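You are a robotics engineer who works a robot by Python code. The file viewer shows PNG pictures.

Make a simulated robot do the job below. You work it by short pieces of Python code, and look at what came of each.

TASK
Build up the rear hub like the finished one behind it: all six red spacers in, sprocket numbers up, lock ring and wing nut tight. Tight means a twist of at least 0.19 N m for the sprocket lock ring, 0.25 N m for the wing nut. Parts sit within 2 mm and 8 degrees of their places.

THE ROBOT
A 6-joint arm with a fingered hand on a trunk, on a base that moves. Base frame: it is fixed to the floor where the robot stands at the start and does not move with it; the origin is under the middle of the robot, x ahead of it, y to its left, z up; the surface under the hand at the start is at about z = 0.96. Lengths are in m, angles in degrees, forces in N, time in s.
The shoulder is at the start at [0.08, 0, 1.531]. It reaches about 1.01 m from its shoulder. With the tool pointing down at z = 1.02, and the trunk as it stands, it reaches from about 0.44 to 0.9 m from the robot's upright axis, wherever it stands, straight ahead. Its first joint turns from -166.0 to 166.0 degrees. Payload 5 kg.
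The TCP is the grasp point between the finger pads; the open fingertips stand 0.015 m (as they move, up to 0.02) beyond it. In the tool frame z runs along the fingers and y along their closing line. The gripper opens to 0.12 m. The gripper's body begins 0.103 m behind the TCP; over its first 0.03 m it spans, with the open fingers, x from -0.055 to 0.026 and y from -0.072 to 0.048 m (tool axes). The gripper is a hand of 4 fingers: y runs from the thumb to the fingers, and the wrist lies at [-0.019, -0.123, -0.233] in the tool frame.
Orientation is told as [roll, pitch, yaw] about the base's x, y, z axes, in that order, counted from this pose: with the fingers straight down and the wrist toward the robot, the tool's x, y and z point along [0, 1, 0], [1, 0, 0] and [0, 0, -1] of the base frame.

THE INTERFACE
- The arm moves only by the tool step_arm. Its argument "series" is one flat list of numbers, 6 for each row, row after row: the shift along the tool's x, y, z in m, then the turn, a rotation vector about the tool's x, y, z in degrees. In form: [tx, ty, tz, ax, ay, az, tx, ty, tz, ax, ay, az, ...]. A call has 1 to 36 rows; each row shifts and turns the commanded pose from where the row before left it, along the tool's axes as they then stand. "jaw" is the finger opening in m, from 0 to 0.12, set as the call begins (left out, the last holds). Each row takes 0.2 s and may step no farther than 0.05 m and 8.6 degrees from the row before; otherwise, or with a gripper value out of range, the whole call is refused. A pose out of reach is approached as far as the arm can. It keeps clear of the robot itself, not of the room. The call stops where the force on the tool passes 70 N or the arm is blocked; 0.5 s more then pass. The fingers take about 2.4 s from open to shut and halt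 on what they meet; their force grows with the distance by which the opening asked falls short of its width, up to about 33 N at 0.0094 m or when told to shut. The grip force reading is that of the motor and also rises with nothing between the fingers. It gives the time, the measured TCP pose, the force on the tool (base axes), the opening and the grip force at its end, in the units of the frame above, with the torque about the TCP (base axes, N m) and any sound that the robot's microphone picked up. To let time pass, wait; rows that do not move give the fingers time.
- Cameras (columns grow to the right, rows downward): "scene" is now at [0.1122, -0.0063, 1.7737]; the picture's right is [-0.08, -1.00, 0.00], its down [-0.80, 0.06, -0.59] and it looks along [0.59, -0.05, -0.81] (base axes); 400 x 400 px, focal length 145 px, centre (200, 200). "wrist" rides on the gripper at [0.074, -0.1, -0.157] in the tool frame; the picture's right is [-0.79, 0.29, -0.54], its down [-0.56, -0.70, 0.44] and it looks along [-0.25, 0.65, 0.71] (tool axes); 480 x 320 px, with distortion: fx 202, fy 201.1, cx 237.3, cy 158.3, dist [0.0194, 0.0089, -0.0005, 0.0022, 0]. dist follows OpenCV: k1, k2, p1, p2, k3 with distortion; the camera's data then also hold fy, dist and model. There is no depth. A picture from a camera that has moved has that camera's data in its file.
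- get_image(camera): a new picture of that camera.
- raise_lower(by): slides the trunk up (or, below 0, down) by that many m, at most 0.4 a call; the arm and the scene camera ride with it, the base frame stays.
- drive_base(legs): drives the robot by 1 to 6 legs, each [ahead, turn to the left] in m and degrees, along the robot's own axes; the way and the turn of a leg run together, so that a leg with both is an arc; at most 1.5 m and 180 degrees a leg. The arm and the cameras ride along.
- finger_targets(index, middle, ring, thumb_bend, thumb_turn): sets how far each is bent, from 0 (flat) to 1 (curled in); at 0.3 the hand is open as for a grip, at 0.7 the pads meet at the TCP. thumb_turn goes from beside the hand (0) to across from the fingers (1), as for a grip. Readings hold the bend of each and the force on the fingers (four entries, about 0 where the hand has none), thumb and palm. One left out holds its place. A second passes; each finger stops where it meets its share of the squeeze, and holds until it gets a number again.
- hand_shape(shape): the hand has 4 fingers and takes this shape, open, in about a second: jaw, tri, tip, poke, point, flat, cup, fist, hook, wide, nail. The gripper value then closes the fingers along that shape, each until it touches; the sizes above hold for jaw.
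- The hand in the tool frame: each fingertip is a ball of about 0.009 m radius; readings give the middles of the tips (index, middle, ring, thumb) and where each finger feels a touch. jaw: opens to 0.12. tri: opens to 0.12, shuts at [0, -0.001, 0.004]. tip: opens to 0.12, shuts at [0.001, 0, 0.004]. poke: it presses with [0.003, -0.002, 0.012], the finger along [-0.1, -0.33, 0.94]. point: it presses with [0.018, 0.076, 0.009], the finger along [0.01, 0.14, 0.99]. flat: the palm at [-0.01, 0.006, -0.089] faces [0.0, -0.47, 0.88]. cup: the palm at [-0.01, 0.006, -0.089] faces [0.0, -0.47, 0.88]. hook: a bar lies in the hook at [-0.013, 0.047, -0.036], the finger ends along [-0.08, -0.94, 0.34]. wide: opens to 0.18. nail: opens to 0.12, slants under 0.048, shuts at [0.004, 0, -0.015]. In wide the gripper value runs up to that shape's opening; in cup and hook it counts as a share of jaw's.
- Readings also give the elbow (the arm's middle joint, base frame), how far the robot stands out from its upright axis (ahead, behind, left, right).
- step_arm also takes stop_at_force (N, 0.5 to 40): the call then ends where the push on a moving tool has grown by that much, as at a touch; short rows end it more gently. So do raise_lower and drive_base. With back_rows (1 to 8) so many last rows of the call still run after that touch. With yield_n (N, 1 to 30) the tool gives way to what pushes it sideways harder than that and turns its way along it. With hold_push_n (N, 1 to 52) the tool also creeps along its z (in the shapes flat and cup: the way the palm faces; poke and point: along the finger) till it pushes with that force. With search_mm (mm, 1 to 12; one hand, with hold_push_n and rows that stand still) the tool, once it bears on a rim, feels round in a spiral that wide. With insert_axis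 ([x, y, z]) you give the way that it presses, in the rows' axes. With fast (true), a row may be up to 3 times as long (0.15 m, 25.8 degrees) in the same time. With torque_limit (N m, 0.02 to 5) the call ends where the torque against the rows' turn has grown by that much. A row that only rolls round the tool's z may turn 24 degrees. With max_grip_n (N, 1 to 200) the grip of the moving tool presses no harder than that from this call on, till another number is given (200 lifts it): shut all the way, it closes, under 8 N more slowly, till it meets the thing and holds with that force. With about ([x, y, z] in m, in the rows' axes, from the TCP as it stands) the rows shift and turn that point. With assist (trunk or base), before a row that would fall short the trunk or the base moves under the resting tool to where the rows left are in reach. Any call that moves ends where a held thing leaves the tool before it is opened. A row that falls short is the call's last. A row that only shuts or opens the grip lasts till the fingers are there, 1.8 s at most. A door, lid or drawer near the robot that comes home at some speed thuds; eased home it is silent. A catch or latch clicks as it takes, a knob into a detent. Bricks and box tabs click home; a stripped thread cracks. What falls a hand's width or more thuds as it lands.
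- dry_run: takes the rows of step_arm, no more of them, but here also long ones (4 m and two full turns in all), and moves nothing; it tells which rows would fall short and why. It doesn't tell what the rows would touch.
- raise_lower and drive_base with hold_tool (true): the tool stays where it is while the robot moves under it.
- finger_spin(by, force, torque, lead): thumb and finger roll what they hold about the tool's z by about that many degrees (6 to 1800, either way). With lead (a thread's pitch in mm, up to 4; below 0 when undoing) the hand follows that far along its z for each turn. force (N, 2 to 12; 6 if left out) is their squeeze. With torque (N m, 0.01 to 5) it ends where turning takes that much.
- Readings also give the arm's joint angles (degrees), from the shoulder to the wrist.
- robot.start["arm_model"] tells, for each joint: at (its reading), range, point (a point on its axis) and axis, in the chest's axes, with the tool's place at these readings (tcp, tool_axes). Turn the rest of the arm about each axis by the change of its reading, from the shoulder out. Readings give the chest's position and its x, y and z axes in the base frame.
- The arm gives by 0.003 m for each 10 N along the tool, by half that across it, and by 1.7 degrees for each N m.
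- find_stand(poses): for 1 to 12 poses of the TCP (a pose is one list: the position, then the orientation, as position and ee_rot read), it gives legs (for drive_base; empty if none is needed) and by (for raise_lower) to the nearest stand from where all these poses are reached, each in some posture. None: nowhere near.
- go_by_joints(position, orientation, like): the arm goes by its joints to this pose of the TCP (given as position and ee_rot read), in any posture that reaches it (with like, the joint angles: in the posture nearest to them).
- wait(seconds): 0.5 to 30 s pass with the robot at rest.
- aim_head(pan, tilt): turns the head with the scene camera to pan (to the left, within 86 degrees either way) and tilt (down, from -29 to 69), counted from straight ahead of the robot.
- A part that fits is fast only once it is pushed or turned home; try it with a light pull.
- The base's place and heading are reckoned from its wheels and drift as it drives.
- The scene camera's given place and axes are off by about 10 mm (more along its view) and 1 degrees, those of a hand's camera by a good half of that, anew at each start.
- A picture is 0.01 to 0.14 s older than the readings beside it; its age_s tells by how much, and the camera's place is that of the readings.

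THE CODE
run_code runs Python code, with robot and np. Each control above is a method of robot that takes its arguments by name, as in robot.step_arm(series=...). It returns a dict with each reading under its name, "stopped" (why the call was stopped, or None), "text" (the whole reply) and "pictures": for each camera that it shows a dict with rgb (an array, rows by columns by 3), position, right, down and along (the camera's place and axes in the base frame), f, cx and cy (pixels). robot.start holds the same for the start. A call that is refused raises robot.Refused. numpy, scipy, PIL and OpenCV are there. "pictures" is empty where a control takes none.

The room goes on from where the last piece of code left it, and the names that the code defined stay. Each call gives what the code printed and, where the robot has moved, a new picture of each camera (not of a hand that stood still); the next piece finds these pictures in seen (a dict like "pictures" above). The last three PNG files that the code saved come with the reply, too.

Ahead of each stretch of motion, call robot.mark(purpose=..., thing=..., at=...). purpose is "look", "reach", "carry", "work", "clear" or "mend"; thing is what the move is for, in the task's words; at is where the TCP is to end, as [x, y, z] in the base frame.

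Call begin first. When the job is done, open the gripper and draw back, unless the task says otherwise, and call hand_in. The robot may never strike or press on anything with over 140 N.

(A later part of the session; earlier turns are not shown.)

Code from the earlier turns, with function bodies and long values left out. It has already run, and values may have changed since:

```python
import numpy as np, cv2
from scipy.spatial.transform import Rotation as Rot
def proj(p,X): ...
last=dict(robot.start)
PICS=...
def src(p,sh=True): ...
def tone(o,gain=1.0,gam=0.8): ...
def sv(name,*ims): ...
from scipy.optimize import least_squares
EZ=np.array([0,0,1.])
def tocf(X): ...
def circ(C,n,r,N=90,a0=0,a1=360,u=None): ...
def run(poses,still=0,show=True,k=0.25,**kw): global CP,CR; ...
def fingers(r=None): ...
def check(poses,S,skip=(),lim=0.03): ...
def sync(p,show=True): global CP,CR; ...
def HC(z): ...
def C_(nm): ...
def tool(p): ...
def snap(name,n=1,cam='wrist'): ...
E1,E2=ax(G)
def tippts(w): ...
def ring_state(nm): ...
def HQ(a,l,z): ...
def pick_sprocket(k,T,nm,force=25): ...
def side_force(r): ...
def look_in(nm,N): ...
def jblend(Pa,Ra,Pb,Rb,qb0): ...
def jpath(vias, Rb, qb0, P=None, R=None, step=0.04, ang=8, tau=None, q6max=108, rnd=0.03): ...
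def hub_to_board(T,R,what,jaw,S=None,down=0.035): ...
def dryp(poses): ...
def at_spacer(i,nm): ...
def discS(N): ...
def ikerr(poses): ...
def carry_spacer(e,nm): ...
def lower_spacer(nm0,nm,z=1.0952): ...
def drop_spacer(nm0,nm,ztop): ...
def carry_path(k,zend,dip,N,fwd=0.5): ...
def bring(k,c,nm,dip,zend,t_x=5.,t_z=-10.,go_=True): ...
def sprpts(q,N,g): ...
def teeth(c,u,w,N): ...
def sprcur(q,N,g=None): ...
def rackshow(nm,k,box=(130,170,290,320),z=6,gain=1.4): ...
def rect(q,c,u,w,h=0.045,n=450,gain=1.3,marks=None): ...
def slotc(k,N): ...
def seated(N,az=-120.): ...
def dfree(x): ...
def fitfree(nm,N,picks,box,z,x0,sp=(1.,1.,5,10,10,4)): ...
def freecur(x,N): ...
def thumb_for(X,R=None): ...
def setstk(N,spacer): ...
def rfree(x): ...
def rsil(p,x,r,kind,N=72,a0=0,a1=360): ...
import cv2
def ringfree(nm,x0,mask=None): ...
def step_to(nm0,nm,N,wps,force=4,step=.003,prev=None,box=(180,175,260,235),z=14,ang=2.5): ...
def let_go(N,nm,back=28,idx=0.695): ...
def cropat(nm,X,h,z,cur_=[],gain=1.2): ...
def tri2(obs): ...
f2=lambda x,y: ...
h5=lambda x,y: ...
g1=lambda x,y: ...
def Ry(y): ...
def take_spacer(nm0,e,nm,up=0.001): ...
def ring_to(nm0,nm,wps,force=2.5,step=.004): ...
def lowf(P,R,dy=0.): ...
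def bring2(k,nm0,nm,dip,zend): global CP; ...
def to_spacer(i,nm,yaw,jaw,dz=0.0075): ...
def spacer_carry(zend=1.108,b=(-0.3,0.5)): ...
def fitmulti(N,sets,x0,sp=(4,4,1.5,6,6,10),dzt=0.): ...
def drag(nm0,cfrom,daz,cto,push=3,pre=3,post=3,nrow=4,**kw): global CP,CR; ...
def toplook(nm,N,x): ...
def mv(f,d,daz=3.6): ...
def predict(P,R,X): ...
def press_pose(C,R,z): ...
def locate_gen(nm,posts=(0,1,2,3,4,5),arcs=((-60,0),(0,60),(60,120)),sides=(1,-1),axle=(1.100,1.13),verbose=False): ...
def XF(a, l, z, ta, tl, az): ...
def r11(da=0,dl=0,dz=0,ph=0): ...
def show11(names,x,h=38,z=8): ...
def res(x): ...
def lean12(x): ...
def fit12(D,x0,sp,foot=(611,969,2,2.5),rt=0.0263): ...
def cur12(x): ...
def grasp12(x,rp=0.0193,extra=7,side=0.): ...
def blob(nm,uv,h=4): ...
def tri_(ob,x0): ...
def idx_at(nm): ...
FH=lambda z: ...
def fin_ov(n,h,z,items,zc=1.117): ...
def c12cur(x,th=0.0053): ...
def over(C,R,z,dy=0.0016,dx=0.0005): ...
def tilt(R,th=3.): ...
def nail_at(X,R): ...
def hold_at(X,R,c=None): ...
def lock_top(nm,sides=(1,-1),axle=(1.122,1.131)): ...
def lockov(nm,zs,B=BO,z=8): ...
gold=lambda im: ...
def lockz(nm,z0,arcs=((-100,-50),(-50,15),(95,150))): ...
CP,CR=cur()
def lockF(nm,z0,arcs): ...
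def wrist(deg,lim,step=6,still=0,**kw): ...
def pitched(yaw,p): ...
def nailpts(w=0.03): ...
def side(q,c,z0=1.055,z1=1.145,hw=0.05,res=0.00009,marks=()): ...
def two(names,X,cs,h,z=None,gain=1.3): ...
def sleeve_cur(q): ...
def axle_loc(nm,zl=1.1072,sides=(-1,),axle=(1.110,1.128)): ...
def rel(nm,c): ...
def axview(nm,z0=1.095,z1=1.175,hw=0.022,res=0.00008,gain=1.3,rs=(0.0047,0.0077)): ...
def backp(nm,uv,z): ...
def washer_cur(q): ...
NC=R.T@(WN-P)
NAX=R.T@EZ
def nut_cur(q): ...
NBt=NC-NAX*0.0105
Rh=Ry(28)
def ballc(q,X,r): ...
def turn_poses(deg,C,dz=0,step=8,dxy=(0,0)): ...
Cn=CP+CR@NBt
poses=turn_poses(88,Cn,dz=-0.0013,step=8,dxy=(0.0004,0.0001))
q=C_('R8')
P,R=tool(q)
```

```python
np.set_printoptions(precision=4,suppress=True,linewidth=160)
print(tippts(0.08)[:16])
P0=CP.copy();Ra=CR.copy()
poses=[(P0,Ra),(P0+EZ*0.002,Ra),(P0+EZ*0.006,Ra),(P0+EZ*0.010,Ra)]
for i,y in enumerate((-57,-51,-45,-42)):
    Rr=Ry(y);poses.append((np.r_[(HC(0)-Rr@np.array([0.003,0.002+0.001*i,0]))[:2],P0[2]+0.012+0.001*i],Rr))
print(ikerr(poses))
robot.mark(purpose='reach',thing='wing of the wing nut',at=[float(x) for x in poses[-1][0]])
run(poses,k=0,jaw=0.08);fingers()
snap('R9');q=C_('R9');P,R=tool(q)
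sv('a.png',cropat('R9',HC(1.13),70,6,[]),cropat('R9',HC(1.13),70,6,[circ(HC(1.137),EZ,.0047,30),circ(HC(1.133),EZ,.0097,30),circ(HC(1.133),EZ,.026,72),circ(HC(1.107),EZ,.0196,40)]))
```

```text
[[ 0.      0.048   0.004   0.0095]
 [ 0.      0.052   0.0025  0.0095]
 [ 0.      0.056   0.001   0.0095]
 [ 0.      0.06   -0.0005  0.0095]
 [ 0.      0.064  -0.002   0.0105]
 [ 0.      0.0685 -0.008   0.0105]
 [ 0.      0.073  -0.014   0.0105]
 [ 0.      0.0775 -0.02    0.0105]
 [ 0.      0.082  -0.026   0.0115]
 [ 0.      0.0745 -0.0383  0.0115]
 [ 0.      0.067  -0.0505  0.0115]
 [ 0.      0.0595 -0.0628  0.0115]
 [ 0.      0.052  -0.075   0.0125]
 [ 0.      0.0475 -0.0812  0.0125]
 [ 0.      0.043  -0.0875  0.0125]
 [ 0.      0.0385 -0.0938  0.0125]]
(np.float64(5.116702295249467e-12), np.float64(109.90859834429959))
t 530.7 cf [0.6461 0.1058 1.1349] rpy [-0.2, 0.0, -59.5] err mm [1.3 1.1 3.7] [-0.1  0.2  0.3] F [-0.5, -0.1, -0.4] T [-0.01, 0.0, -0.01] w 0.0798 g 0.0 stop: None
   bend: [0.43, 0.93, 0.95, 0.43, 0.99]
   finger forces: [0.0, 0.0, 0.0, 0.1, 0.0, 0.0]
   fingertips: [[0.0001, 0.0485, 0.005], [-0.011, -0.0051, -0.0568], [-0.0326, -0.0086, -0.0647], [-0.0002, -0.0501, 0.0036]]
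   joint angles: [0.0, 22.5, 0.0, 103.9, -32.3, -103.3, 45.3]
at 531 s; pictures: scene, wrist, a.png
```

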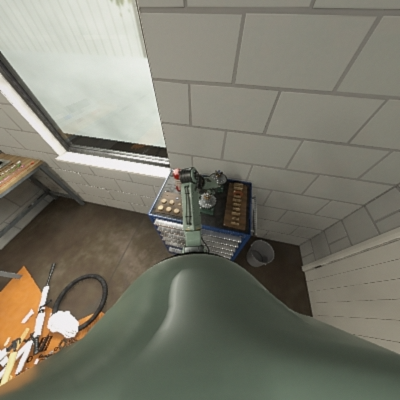

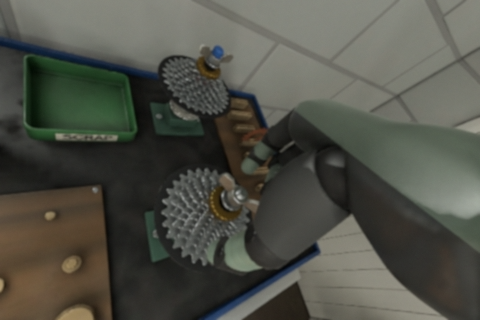

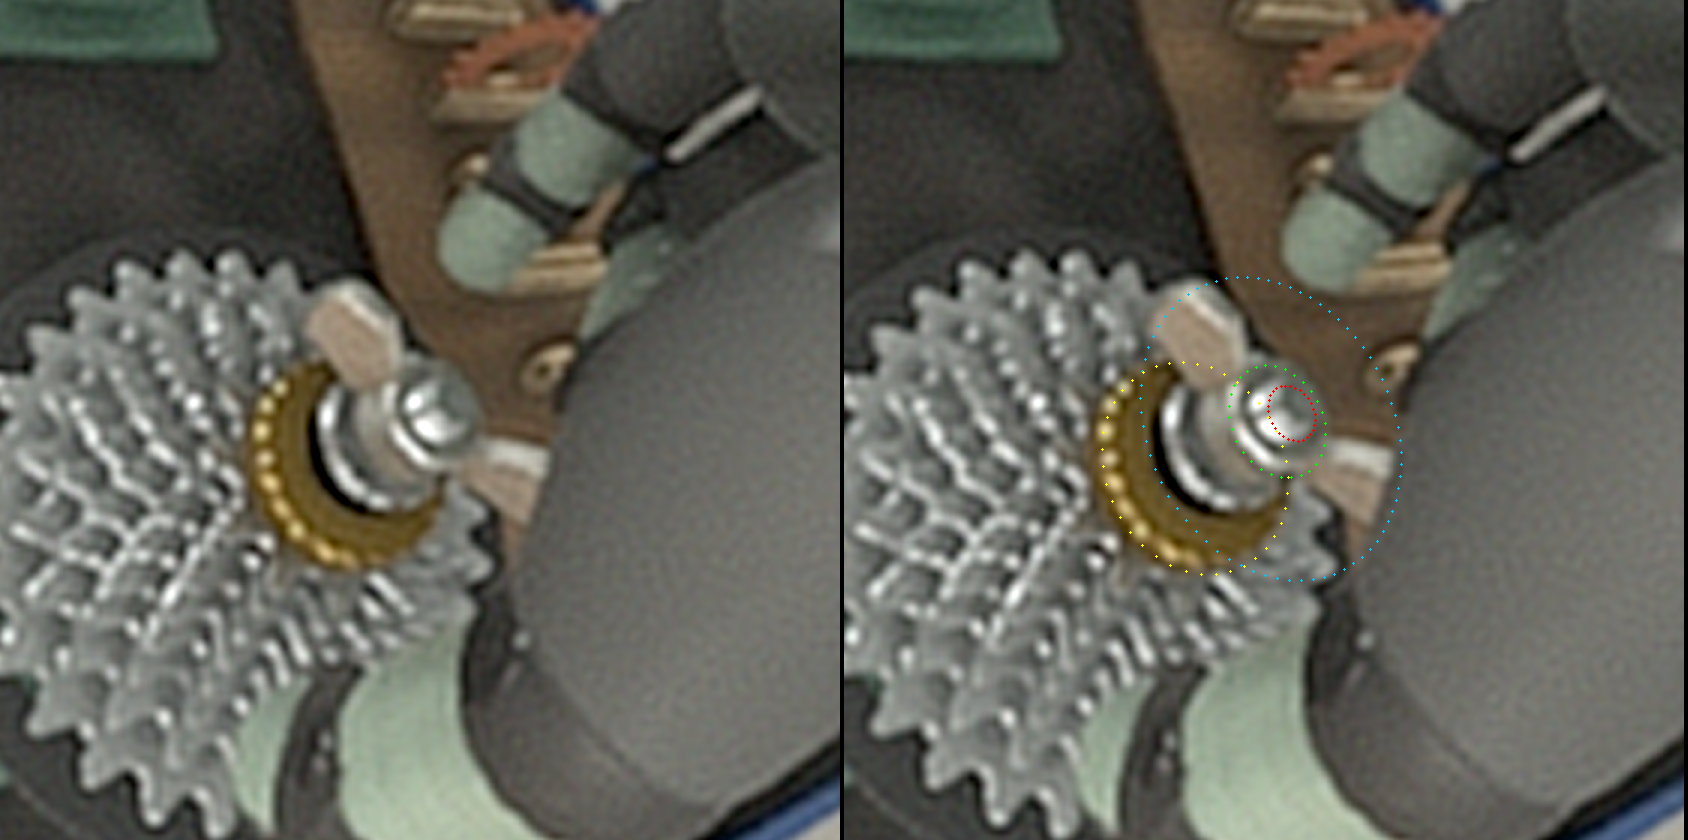

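```python
q=C_('R9');P,R=tool(q)
def bp_tool(nm,uv,x=0.002):
    q=C_(nm);P,R=tool(q)
    o=least_squares(lambda v:proj(q,P+R@np.array([x,v[0],v[1]]))-uv,[0.05,0.0],x_scale=.001);return o.x
c_=proj(q,HC(1.13));x0,y0=int(c_[0])-70,int(c_[1])-70
for pt in [(490,243),(530,205),(570,160),(620,95),(700,40)]:
    uv=np.array([x0+(pt[0]+.5)/6-.5,y0+(pt[1]+.5)/6-.5]);print(pt,bp_tool('R9',uv,0.001))
# rectified view in the finger plane
ys=np.arange(0.02,0.12,0.00015);zs=np.arange(-0.09,0.03,0.00015)
X=P+0.001*R[:,0]+ys[None,:,None]*R[:,1]+zs[:,None,None]*R[:,2]
uv=proj(q,X).astype(np.float32);im=np.ascontiguousarray(tone(cv2.remap(src(q,True),uv[...,0],uv[...,1],cv2.INTER_CUBIC),1.4,.8))
for s in tippts(0.08)[:16]: cv2.circle(im,(int((s[1]-ys[0])/0.00015),int((s[2]-zs[0])/0.00015)),3,(255,0,0),-1)
def topv(nm,z,h=0.04,res=0.00012):
    q=C_(nm);a=np.arange(h,-h,-res);X=HC(z)+a[:,None,None]*E1+a[None,:,None]*E2
    uv=proj(q,X).astype(np.float32);im=np.ascontiguousarray(tone(cv2.remap(src(q,True),uv[...,0],uv[...,1],cv2.INTER_CUBIC),1.3,.8))
    for t in range(0,360,10):
        for r_ in((0.02,0.026,0.03) if t%30==0 else(0.02,0.026)):
            cv2.circle(im,(int((h-r_*np.sin(np.radians(t)))/res),int((h-r_*np.cos(np.radians(t)))/res)),2,(255,0,0),-1)
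        if t%30==0: cv2.putText(im,str(t),(int((h-.034*np.sin(np.radians(t)))/res)-12,int((h-.034*np.cos(np.radians(t)))/res)),0,.5,(255,255,0),1)
    cv2.circle(im,(int(h/res),int(h/res)),3,(0,255,0),-1)
    return im
sv('a.png',im,topv('R9',1.139))
```

```text
(490, 243) [0.0507 0.0047]
(530, 205) [ 0.0542 -0.0066]
(570, 160) [ 0.06   -0.0166]
(620, 95) [ 0.0702 -0.0277]
(700, 40) [ 0.0686 -0.0486]
at 531 s; pictures: a.png
```

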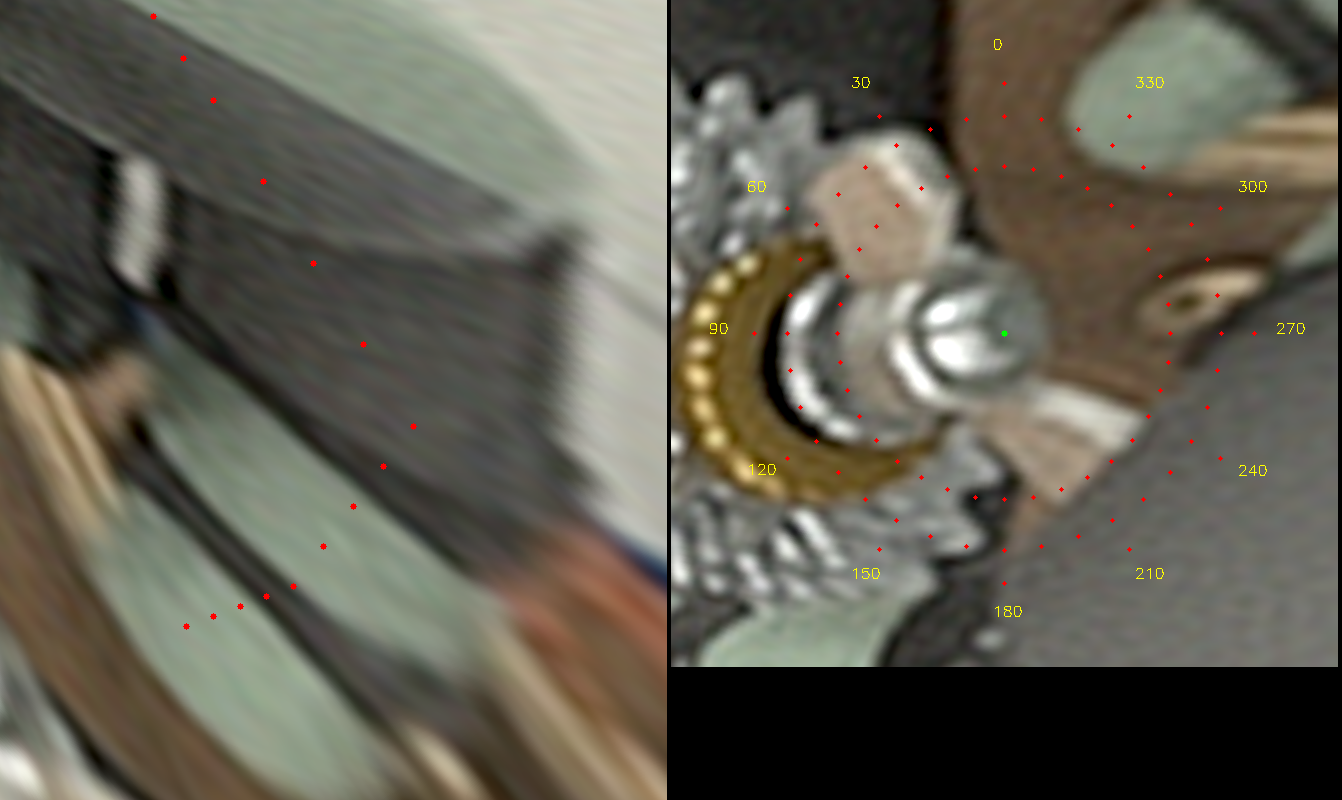

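```python
axle_loc('R9',axle=(1.109,1.112),sides=());sync(PICS['R9'])
IT=np.array([0.0005,0.0645,0.004])   # index tip centre (camera-based tool frame) at opening 0.108
def tip_at(r,ang,z,R,c=None):
    X=HQ(r*np.cos(np.radians(ang))+0.2,r*np.sin(np.radians(ang))+0.2,z);return X-R@(IT if c is None else c),R
X=CP+CR@IT;o=(X-HC(X[2]))@np.c_[E1,E2]*1000;r0,a0=np.hypot(*o),np.degrees(np.arctan2(o[1],o[0]));print(r0,a0,X[2])
poses=[]
N=9
for f in np.arange(1,N+1)/N:
    s=f*f*(3-2*f)*.4+f*.6
    poses.append(tip_at(r0+(25-r0)*s,a0+(-68-a0)*s,X[2]+(1.1315-X[2])*s,Ry(-42+(12+42)*s)))
print(ikerr(poses));print([tocf(p[0]) for p in poses[::4]])
Rc=Ry(12)
print(ikerr([tip_at(23,a,1.131,Rc) for a in range(0,360,20)]))
```

```text
cost 36.6 
R9 [-0.33  0.85 -1.08] [0.008 0.066 0.025]
[('R9', -0.79, 0.99), ('R9', 0.36, 0.71), ('R9', 0.43, 0.81), ('R9', 0.92, 0.72), ('R9', -0.55, 1.15), ('R9', 0.12, 0.14), ('R9', 0.19, 0.29)]
cam-pose minus cmd [-0.35  2.79  1.13] [-0.09  0.11  0.43]
56.92259710838988 -42.931793269489894 1.1283694537111026
(np.float64(4.2843452669668465e-12), np.float64(101.87893029638676))
[array([0.6382, 0.1041, 1.1326]), array([0.6089, 0.0831, 1.1341]), array([0.5975, 0.0664, 1.1355])]
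(np.float64(5.235343478370322e-13), np.float64(96.87456862932872))
at 531 s; pictures: none, as the robot has not moved
```

```python
robot.mark(purpose='reach',thing='wing of the wing nut',at=[float(x) for x in poses[-1][0]])
run(poses,k=0,jaw=0.108);fingers()
snap('R10');axle_loc('R10',sides=());q=C_('R10');P,R=tool(q)
o,z=rel('R10',IT);print(np.hypot(*o),np.degrees(np.arctan2(o[1],o[0])))
ft=np.array(last['fingertips'][0])
sv('a.png',cropat('R10',HC(1.13),50,8,[]),cropat('R10',HC(1.13),50,8,[circ(HC(1.137),EZ,.0047,30),circ(HC(1.133),EZ,.0097,30),ballc(q,P+R@IT,.009),circ(HC(1.107),EZ,.0196,40),ballc(q,P+R@ft,.009)]))
sv('b.png',topv('R10',1.140))
```

```text
t 532.7 cf [0.5983 0.0647 1.1373] rpy [0.0, -0.3, -6.2] err mm [ 0.2 -1.9  1.8] [-0.  -0.3 -0.4] F [-0.1, 0.7, 0.1] T [0.03, 0.04, 0.01] w 0.1077 g 0.0 stop: None
   bend: [0.34, 0.93, 0.95, 0.33, 0.98]
   finger forces: [0.0, 0.1, 0.1, 0.0, 0.0, 0.0]
   fingertips: [[-0.0006, 0.0628, 0.0048], [-0.011, -0.0051, -0.0568], [-0.0326, -0.0086, -0.0647], [0.0001, -0.0645, 0.0039]]
   joint angles: [18.4, 12.6, 0.0, 119.9, 7.4, -95.8, -9.0]
cost 25.0 
R10 [-0.44  0.44 -1.73] [ 0.012  0.043 -0.02 ]
[('R10', -0.4, 0.22), ('R10', -0.01, 0.64), ('R10', 0.1, 0.6), ('R10', 0.1, 0.14), ('R10', 0.14, 0.14), ('R10', 0.09, 0.42), ('R10', -0.09, 0.61), ('R10', -0.3, 0.5), ('R10', -0.29, 0.35), ('R10', -0.18, 0.28), ('R10', -0.51, 0.5)]
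off axis (along,lat) mm [  9.2  -26.08] z 1.133
27.656324000824448 -70.57576774299984
at 533 s; pictures: scene, wrist, a.png, b.png
```

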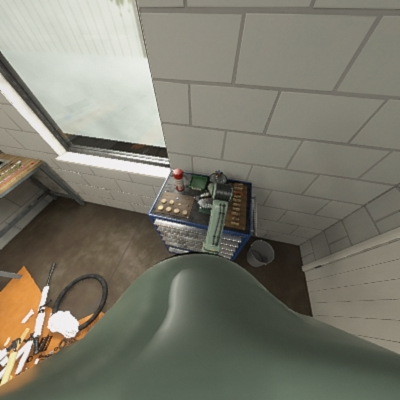

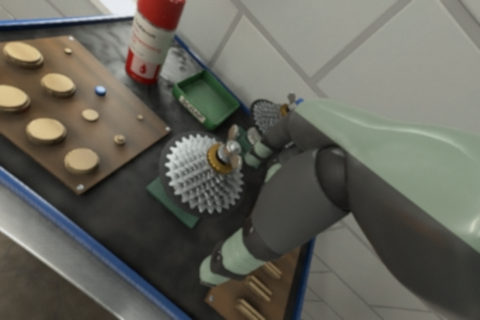

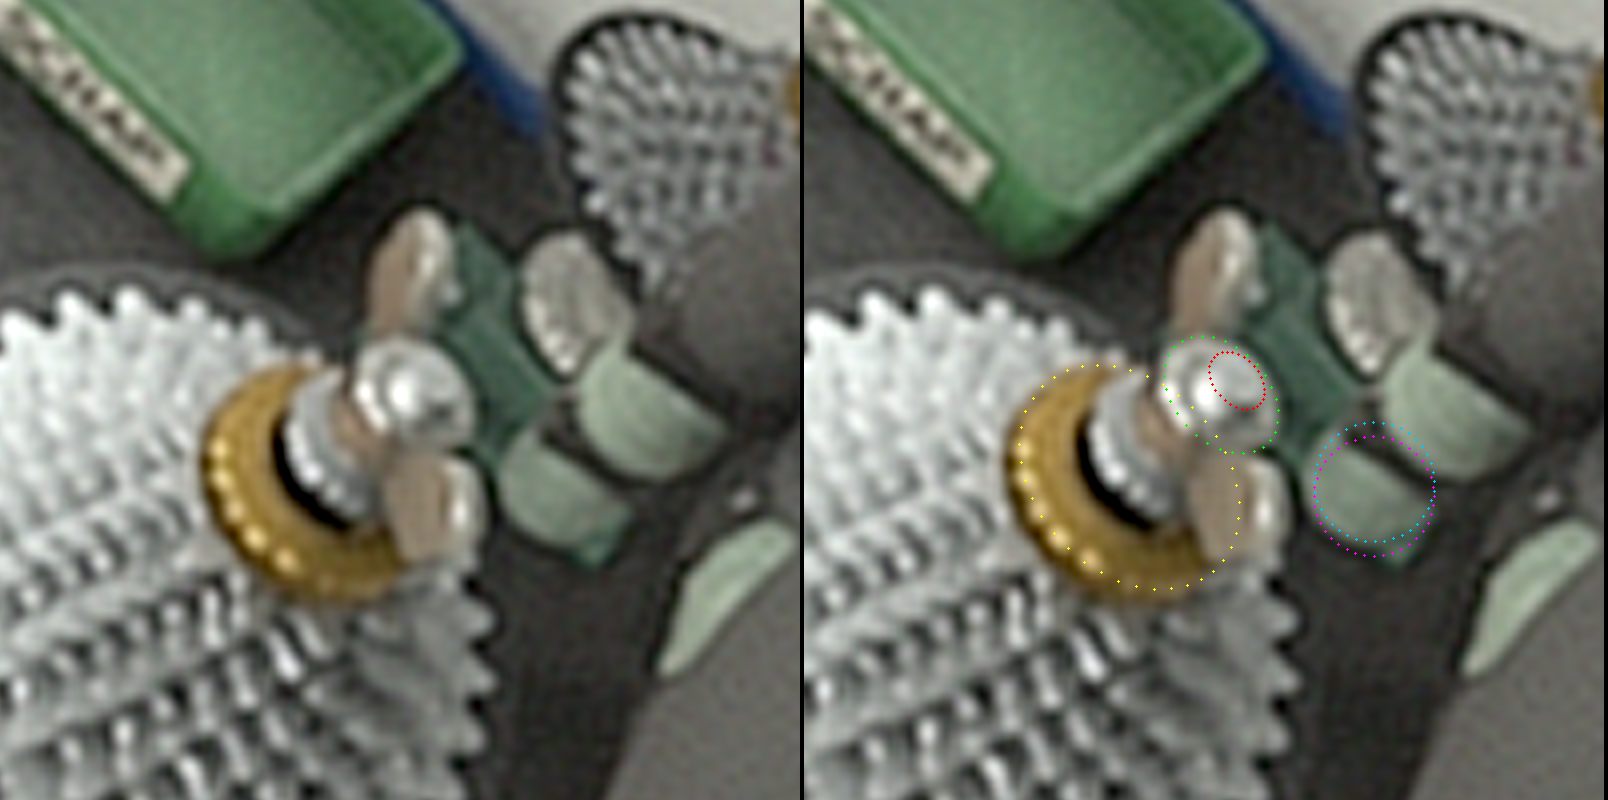

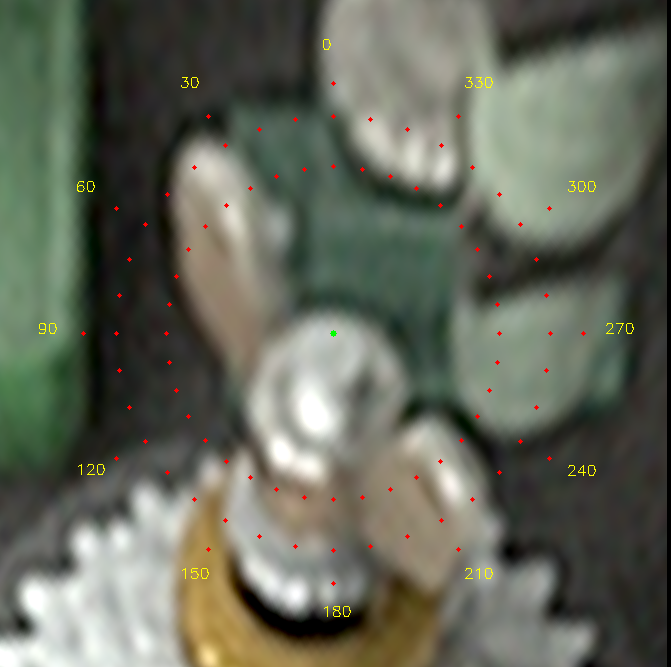

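```python
IT=np.array([0.0015,0.0638,0.0045])
sync(PICS['R10'])
angs=np.r_[-85,np.arange(-103,-103-20*35,-20)]
poses=[tip_at(24.5 if i==0 else 23,a,1.1312-0.0012*(-a-85)/360,Rc) for i,a in enumerate(angs)]
print(len(poses),angs[-1],ikerr(poses))
robot.mark(purpose='work',thing='wing nut',at=[float(x) for x in poses[-1][0]])
run(poses,k=0,stop_at_force=5);fingers()
def tipnow(nm):
    snap(nm);axle_loc(nm,sides=());o,z=rel(nm,IT);print('tip r,ang',np.hypot(*o).round(1),np.degrees(np.arctan2(o[1],o[0])).round(0))
    q=C_(nm);P,R=tool(q)
    sv('a.png',cropat(nm,HC(1.13),50,8,[]),cropat(nm,HC(1.13),50,8,[circ(HC(1.137),EZ,.0047,30),circ(HC(1.1275),EZ,.0097,30),ballc(q,P+R@IT,.009),circ(HC(1.107),EZ,.0196,40)]))
    sv('b.png',topv(nm,1.136))
tipnow('R11')
```

```text
cam-pose minus cmd [-1.26 -2.32  1.27] [ 0.06 -0.24 -0.47]
36 -783 (np.float64(1.5279388157895932e-11), np.float64(96.93433479426547))
t 543.7 cf [0.6161 0.099  1.136 ] rpy [0.0, -0.2, -5.7] err mm [25.3 24.2  2.6] [-0.  -0.2  0.1] F [8.8, -0.8, 2.3] T [0.02, -0.14, 0.01] w 0.11 g 0.0 stop: stopped in row 33: the force on the tool changed by as much as was asked; the commanded pose now lies on the row's line, as far along as the tool got
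   bend: [0.3, 0.93, 0.95, 0.33, 0.97]
   finger forces: [9.3, 0.1, 0.1, 0.1, 0.0, 0.0]
   fingertips: [[-0.0002, 0.0684, 0.0032], [-0.011, -0.0051, -0.0568], [-0.0326, -0.0086, -0.0647], [0.0001, -0.0645, 0.0039]]
   touch: [[0.0007, 0.0609, -0.0027], -, -, -]
   joint angles: [13.9, 14.8, 0.0, 116.3, 5.0, -94.0, -6.3]
cost 29.5 
R11 [-1.95 -0.19 -1.36] [-0.036  0.138  0.001]
[('R11', -0.38, 0.63), ('R11', 0.08, 0.57), ('R11', 0.16, 0.78), ('R11', 0.18, 0.27), ('R11', 0.02, 0.12), ('R11', -0.07, 0.37), ('R11', -0.25, 0.58), ('R11', -0.33, 0.53), ('R11', -0.29, 0.3), ('R11', -0.15, 0.36), ('R11', -0.44, 0.54)]
off axis (along,lat) mm [27.22  9.76] z 1.1304
tip r,ang 28.9 20.0
at 544 s; pictures: scene, wrist, a.png, b.png
```

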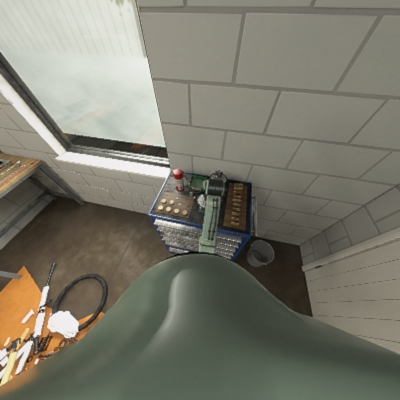

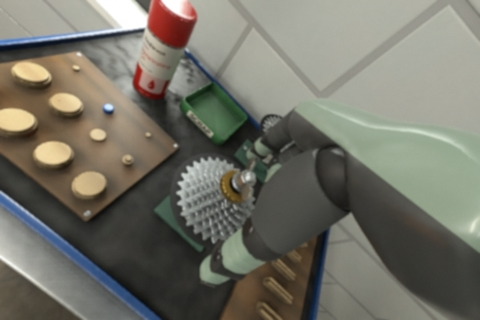

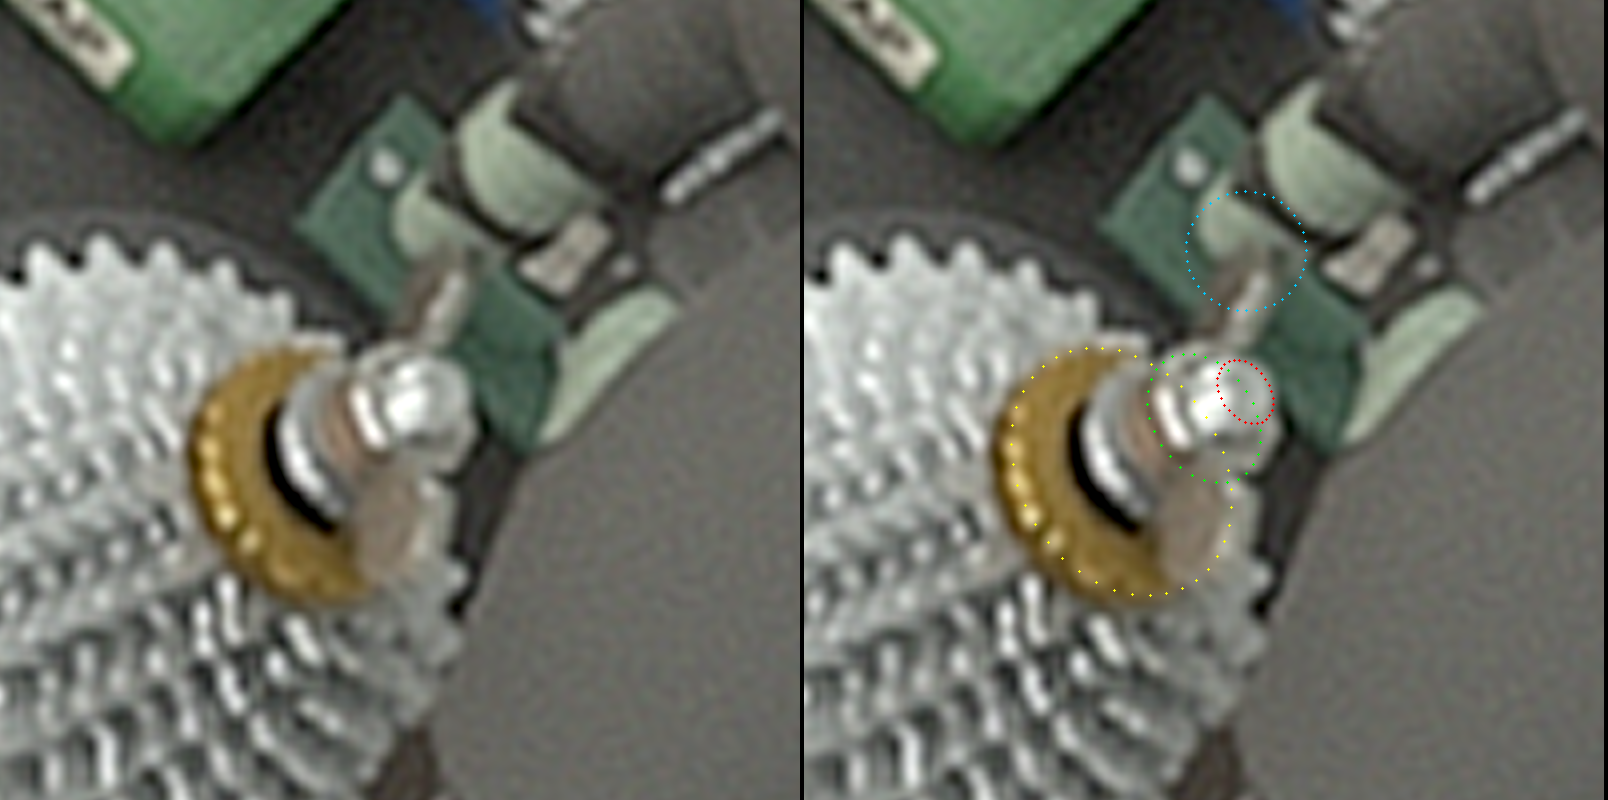

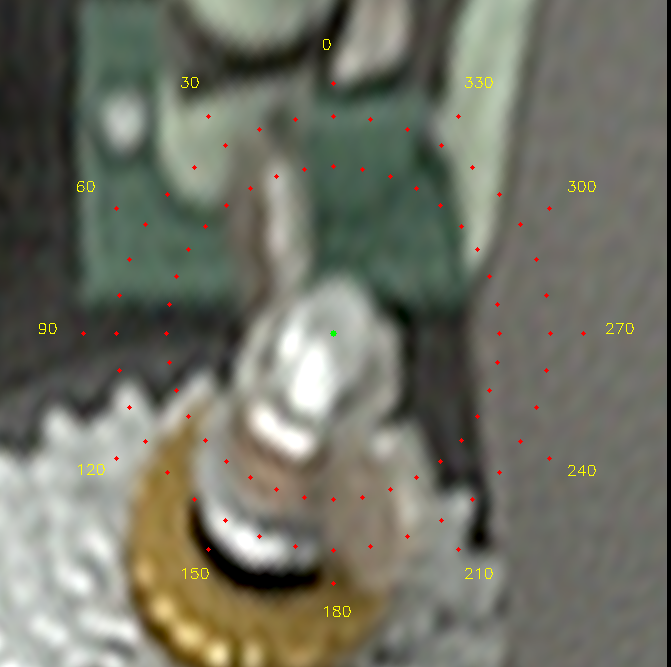

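```python
ims=[axview(nm,1.095,1.155,hw=0.022,res=0.0001,rs=(0.0047,0.0097)) for nm in('R9','R10','R11')]
sv('a.png',*ims)
def ringz(nm,zs):
    return np.hstack([cropat(nm,HC(1.128),18,12,[circ(HC(1.137),EZ,.0047,24),circ(HC(z),EZ,.0097,36),circ(HC(z-0.0105),EZ,.0097,24)]) for z in zs])
sv('b.png',np.vstack([ringz('R10',(1.135,1.133,1.131,1.129)),ringz('R11',(1.133,1.131,1.129,1.1275))]))
```

```text
right in view = [-0.97 -0.23] toward camera = [-0.23  0.97]
right in view = [-0.09 -1.  ] toward camera = [-1.    0.09]
right in view = [-0.31 -0.95] toward camera = [-0.95  0.31]
at 544 s; pictures: a.png, b.png
```

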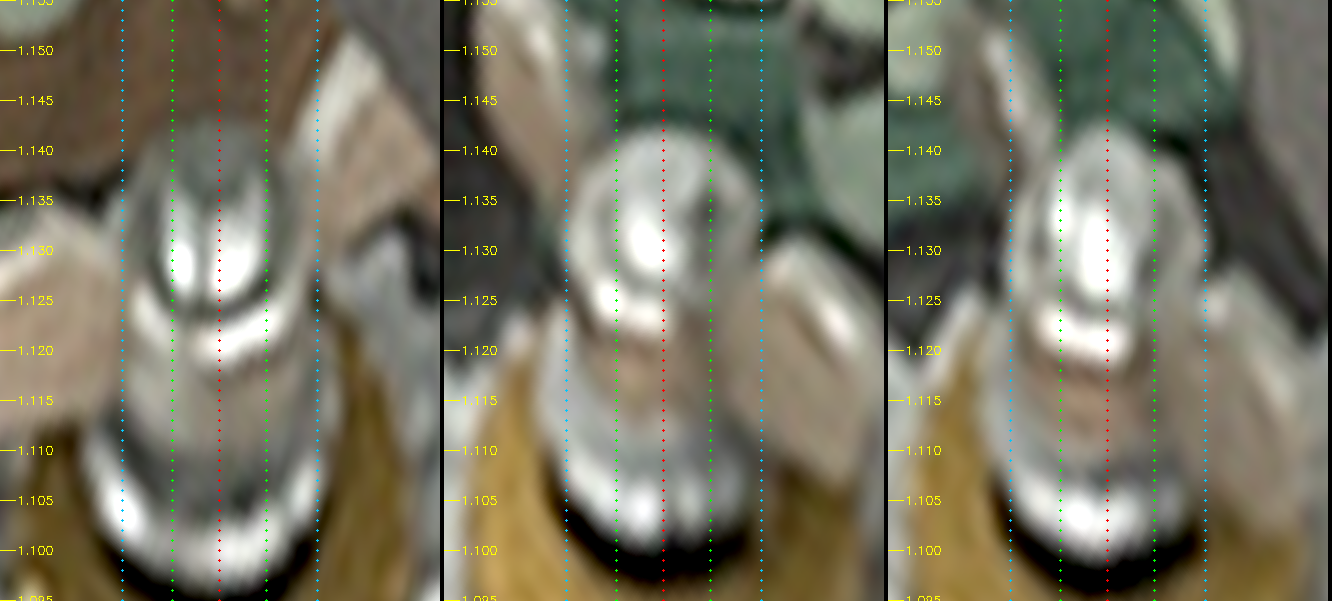

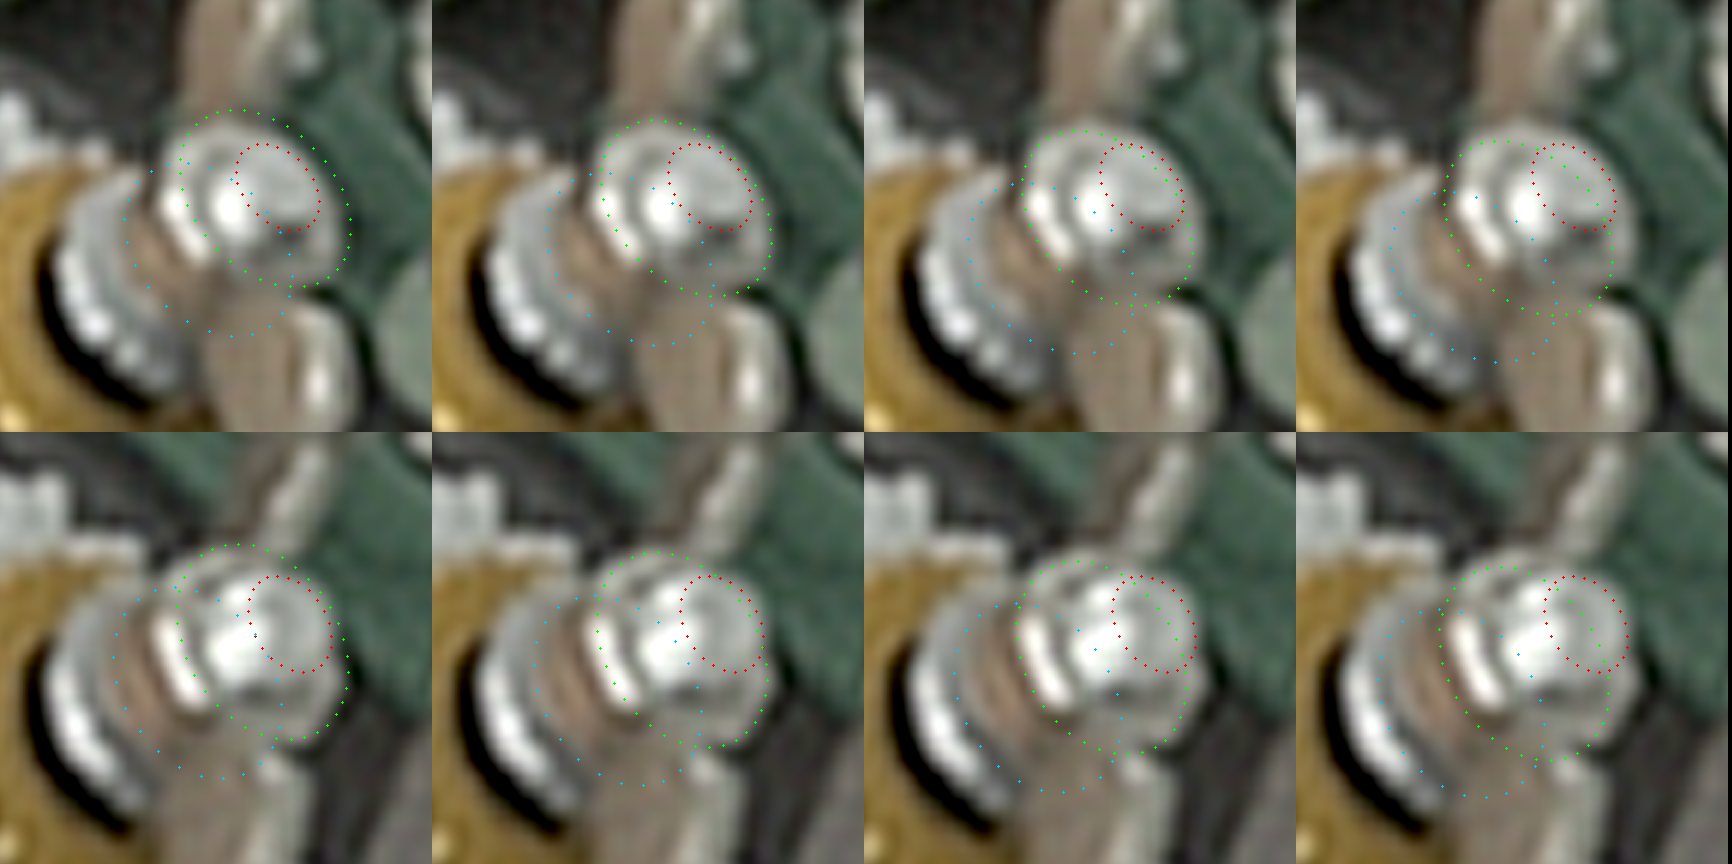

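```python
sync(PICS['R11'])
poses=[tip_at(r,a,z,Rc) for r,a,z in((35,16,1.1305),(36,2,1.1305),(32,-18,1.1305),(27,-42,1.1305),(25,-66,1.1305),(25,-88,1.1305))]
print(ikerr(poses))
robot.mark(purpose='mend',thing='wing of the wing nut',at=[float(x) for x in poses[-1][0]])
run(poses,k=0,jaw=0.108);fingers()
tipnow('R12')
```

```text
cam-pose minus cmd [-0.34 -0.73 -1.32] [-0.03 -0.03 -0.03]
(np.float64(1.35124292236854e-12), np.float64(96.2073993516538))
t 545.4 cf [0.5862 0.0617 1.1342] rpy [0.2, 0.0, -5.8] err mm [-4.1 -0.9 -0.8] [ 0.2 -0.   0. ] F [1.5, -0.4, 1.1] T [0.02, -0.03, -0.06] w 0.1111 g 0.1 stop: None
   bend: [0.35, 0.93, 0.95, 0.33, 0.98]
   finger forces: [1.6, 0.0, 0.0, 0.0, 0.0, 0.0]
   fingertips: [[0.0023, 0.0567, 0.0065], [-0.011, -0.0051, -0.0568], [-0.0326, -0.0086, -0.0647], [0.0001, -0.0645, 0.0039]]
   touch: [[0.0091, 0.0516, -0.0048], -, -, -]
   joint angles: [18.9, 11.2, 0.0, 121.4, 7.9, -96.2, -9.6]
cost 29.7 
R12 [-0.9  -0.41 -0.51] [0.016 0.05  0.039]
[('R12', -0.51, 0.18), ('R12', 0.09, 0.97), ('R12', 0.0, 0.89), ('R12', 0.29, 0.64), ('R12', -0.0, 0.18), ('R12', 0.05, 0.47), ('R12', -0.15, 0.63), ('R12', -0.3, 0.36), ('R12', -0.3, 0.23), ('R12', -0.1, 0.43), ('R12', -0.35, 0.4)]
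off axis (along,lat) mm [ -3.51 -27.42] z 1.1285
tip r,ang 27.6 -97.0
at 546 s; pictures: scene, wrist, a.png, b.png
```

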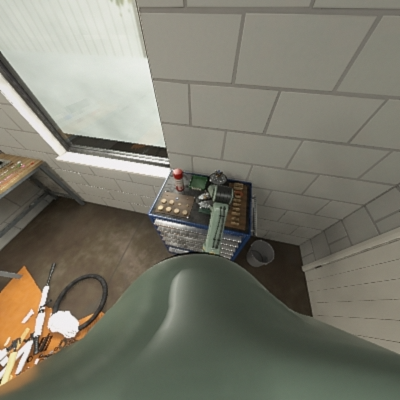

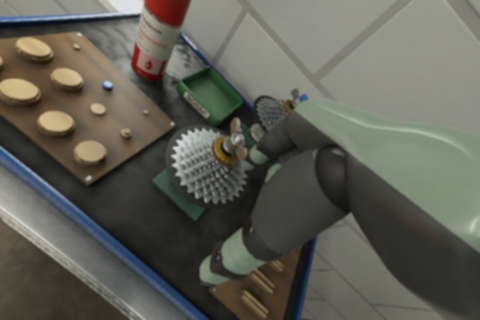

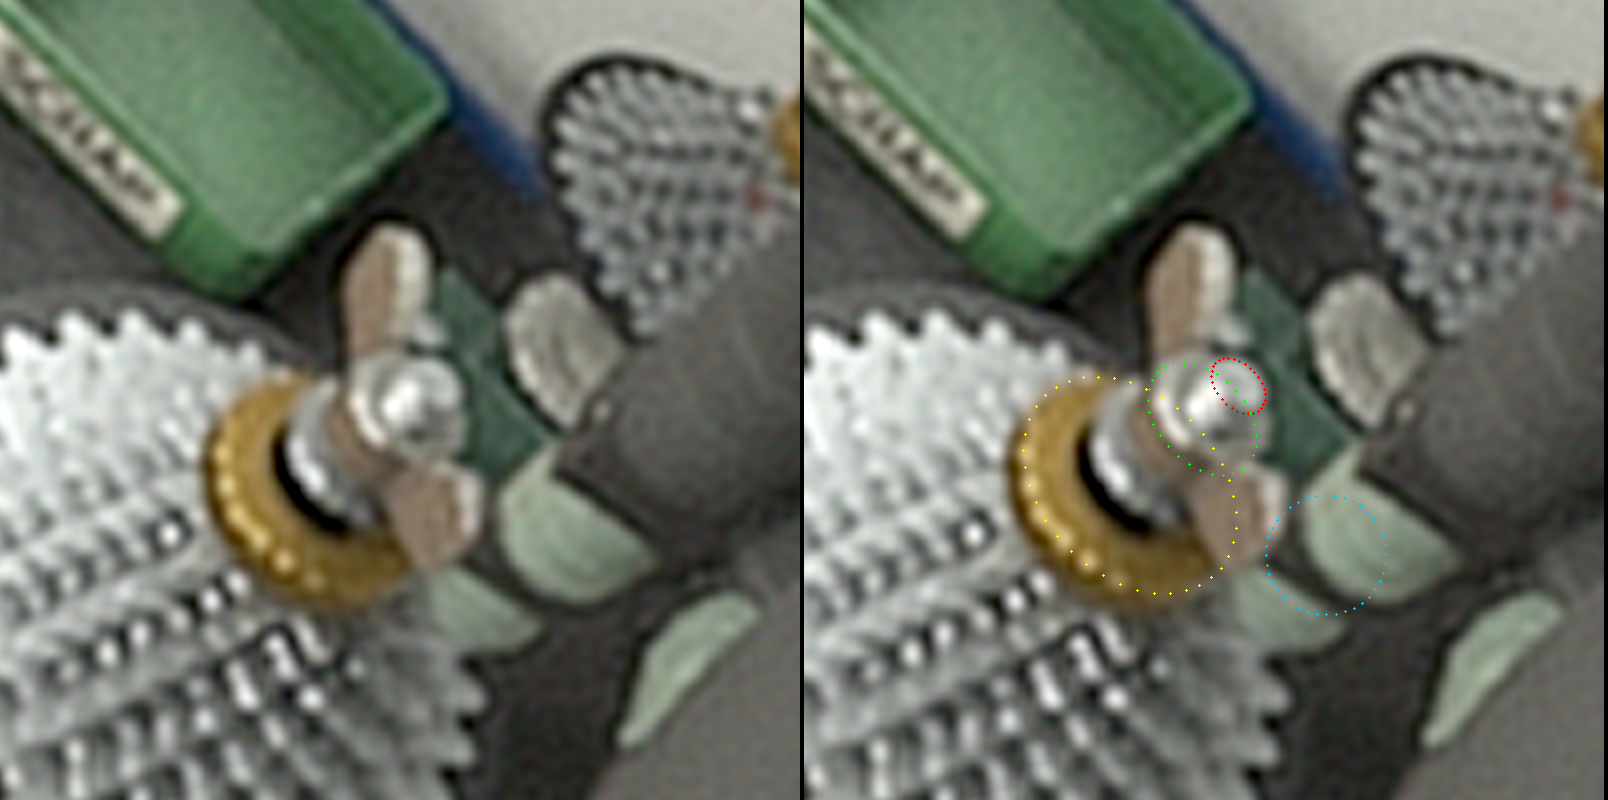

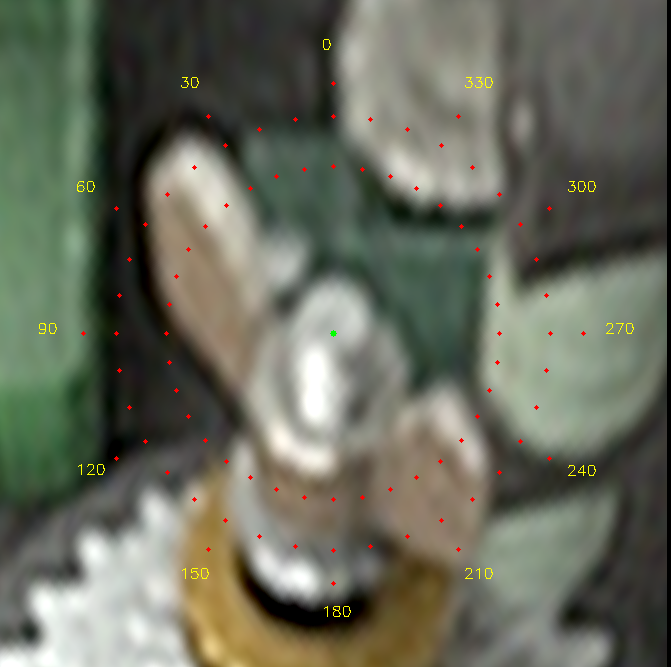

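```python
sync(PICS['R12']);CP=CP-E1*0.0007+E2*0.0015
IT=np.array([0.001,0.0698,0.004])
angs=np.r_[-84,-92,np.arange(-108,-108-20*19,-20)]
poses=[tip_at({0:23.5,1:21.5}.get(i,20.5),a,1.1295-0.001*(-a-85)/360,Rc) for i,a in enumerate(angs)]
print(len(poses),angs[-1],ikerr(poses))
robot.mark(purpose='work',thing='wing nut',at=[float(x) for x in poses[-1][0]])
run(poses,k=0,jaw=0.12,stop_at_force=5);fingers()
tipnow('R13')
```

```text
cam-pose minus cmd [-5.16 -1.07 -1.96] [ 0.18  0.05 -0.04]
21 -468 (np.float64(3.802774869749038e-11), np.float64(96.67630133444854))
t 551.8 cf [0.5791 0.0669 1.1317] rpy [0.2, 0.1, -5.8] err mm [ 1.8 -2.2 -0.7] [0.2 0.1 0. ] F [2.1, -1.5, 1.2] T [-0.02, -0.06, -0.07] w 0.1127 g 0.0 stop: None
   bend: [0.34, 0.93, 0.95, 0.3, 0.97]
   finger forces: [2.3, 0.0, 0.0, 0.0, 0.0, 0.1]
   fingertips: [[-0.0006, 0.0625, 0.0043], [-0.011, -0.0051, -0.0568], [-0.0326, -0.0086, -0.0647], [0.0002, -0.07, 0.0019]]
   touch: [[0.0075, 0.057, -0.0084], -, -, -]
   joint angles: [17.9, 10.2, 0.0, 122.4, 7.3, -96.3, -8.9]
cost 38.0 
R13 [-1.32 -0.72  0.29] [0.013 0.046 0.046]
[('R13', -0.42, 0.13), ('R13', 0.39, 0.88), ('R13', 0.56, 1.19), ('R13', 0.17, 0.64), ('R13', 0.0, 0.19), ('R13', -0.24, 0.48), ('R13', -0.05, 0.63), ('R13', -0.26, 0.58), ('R13', -0.2, 0.38), ('R13', -0.49, 0.17), ('R13', -0.1, 0.46), ('R13', -0.4, 0.4)]
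off axis (along,lat) mm [ -4.77 -20.05] z 1.1275
tip r,ang 20.6 -103.0
at 553 s; pictures: scene, wrist, a.png, b.png
```

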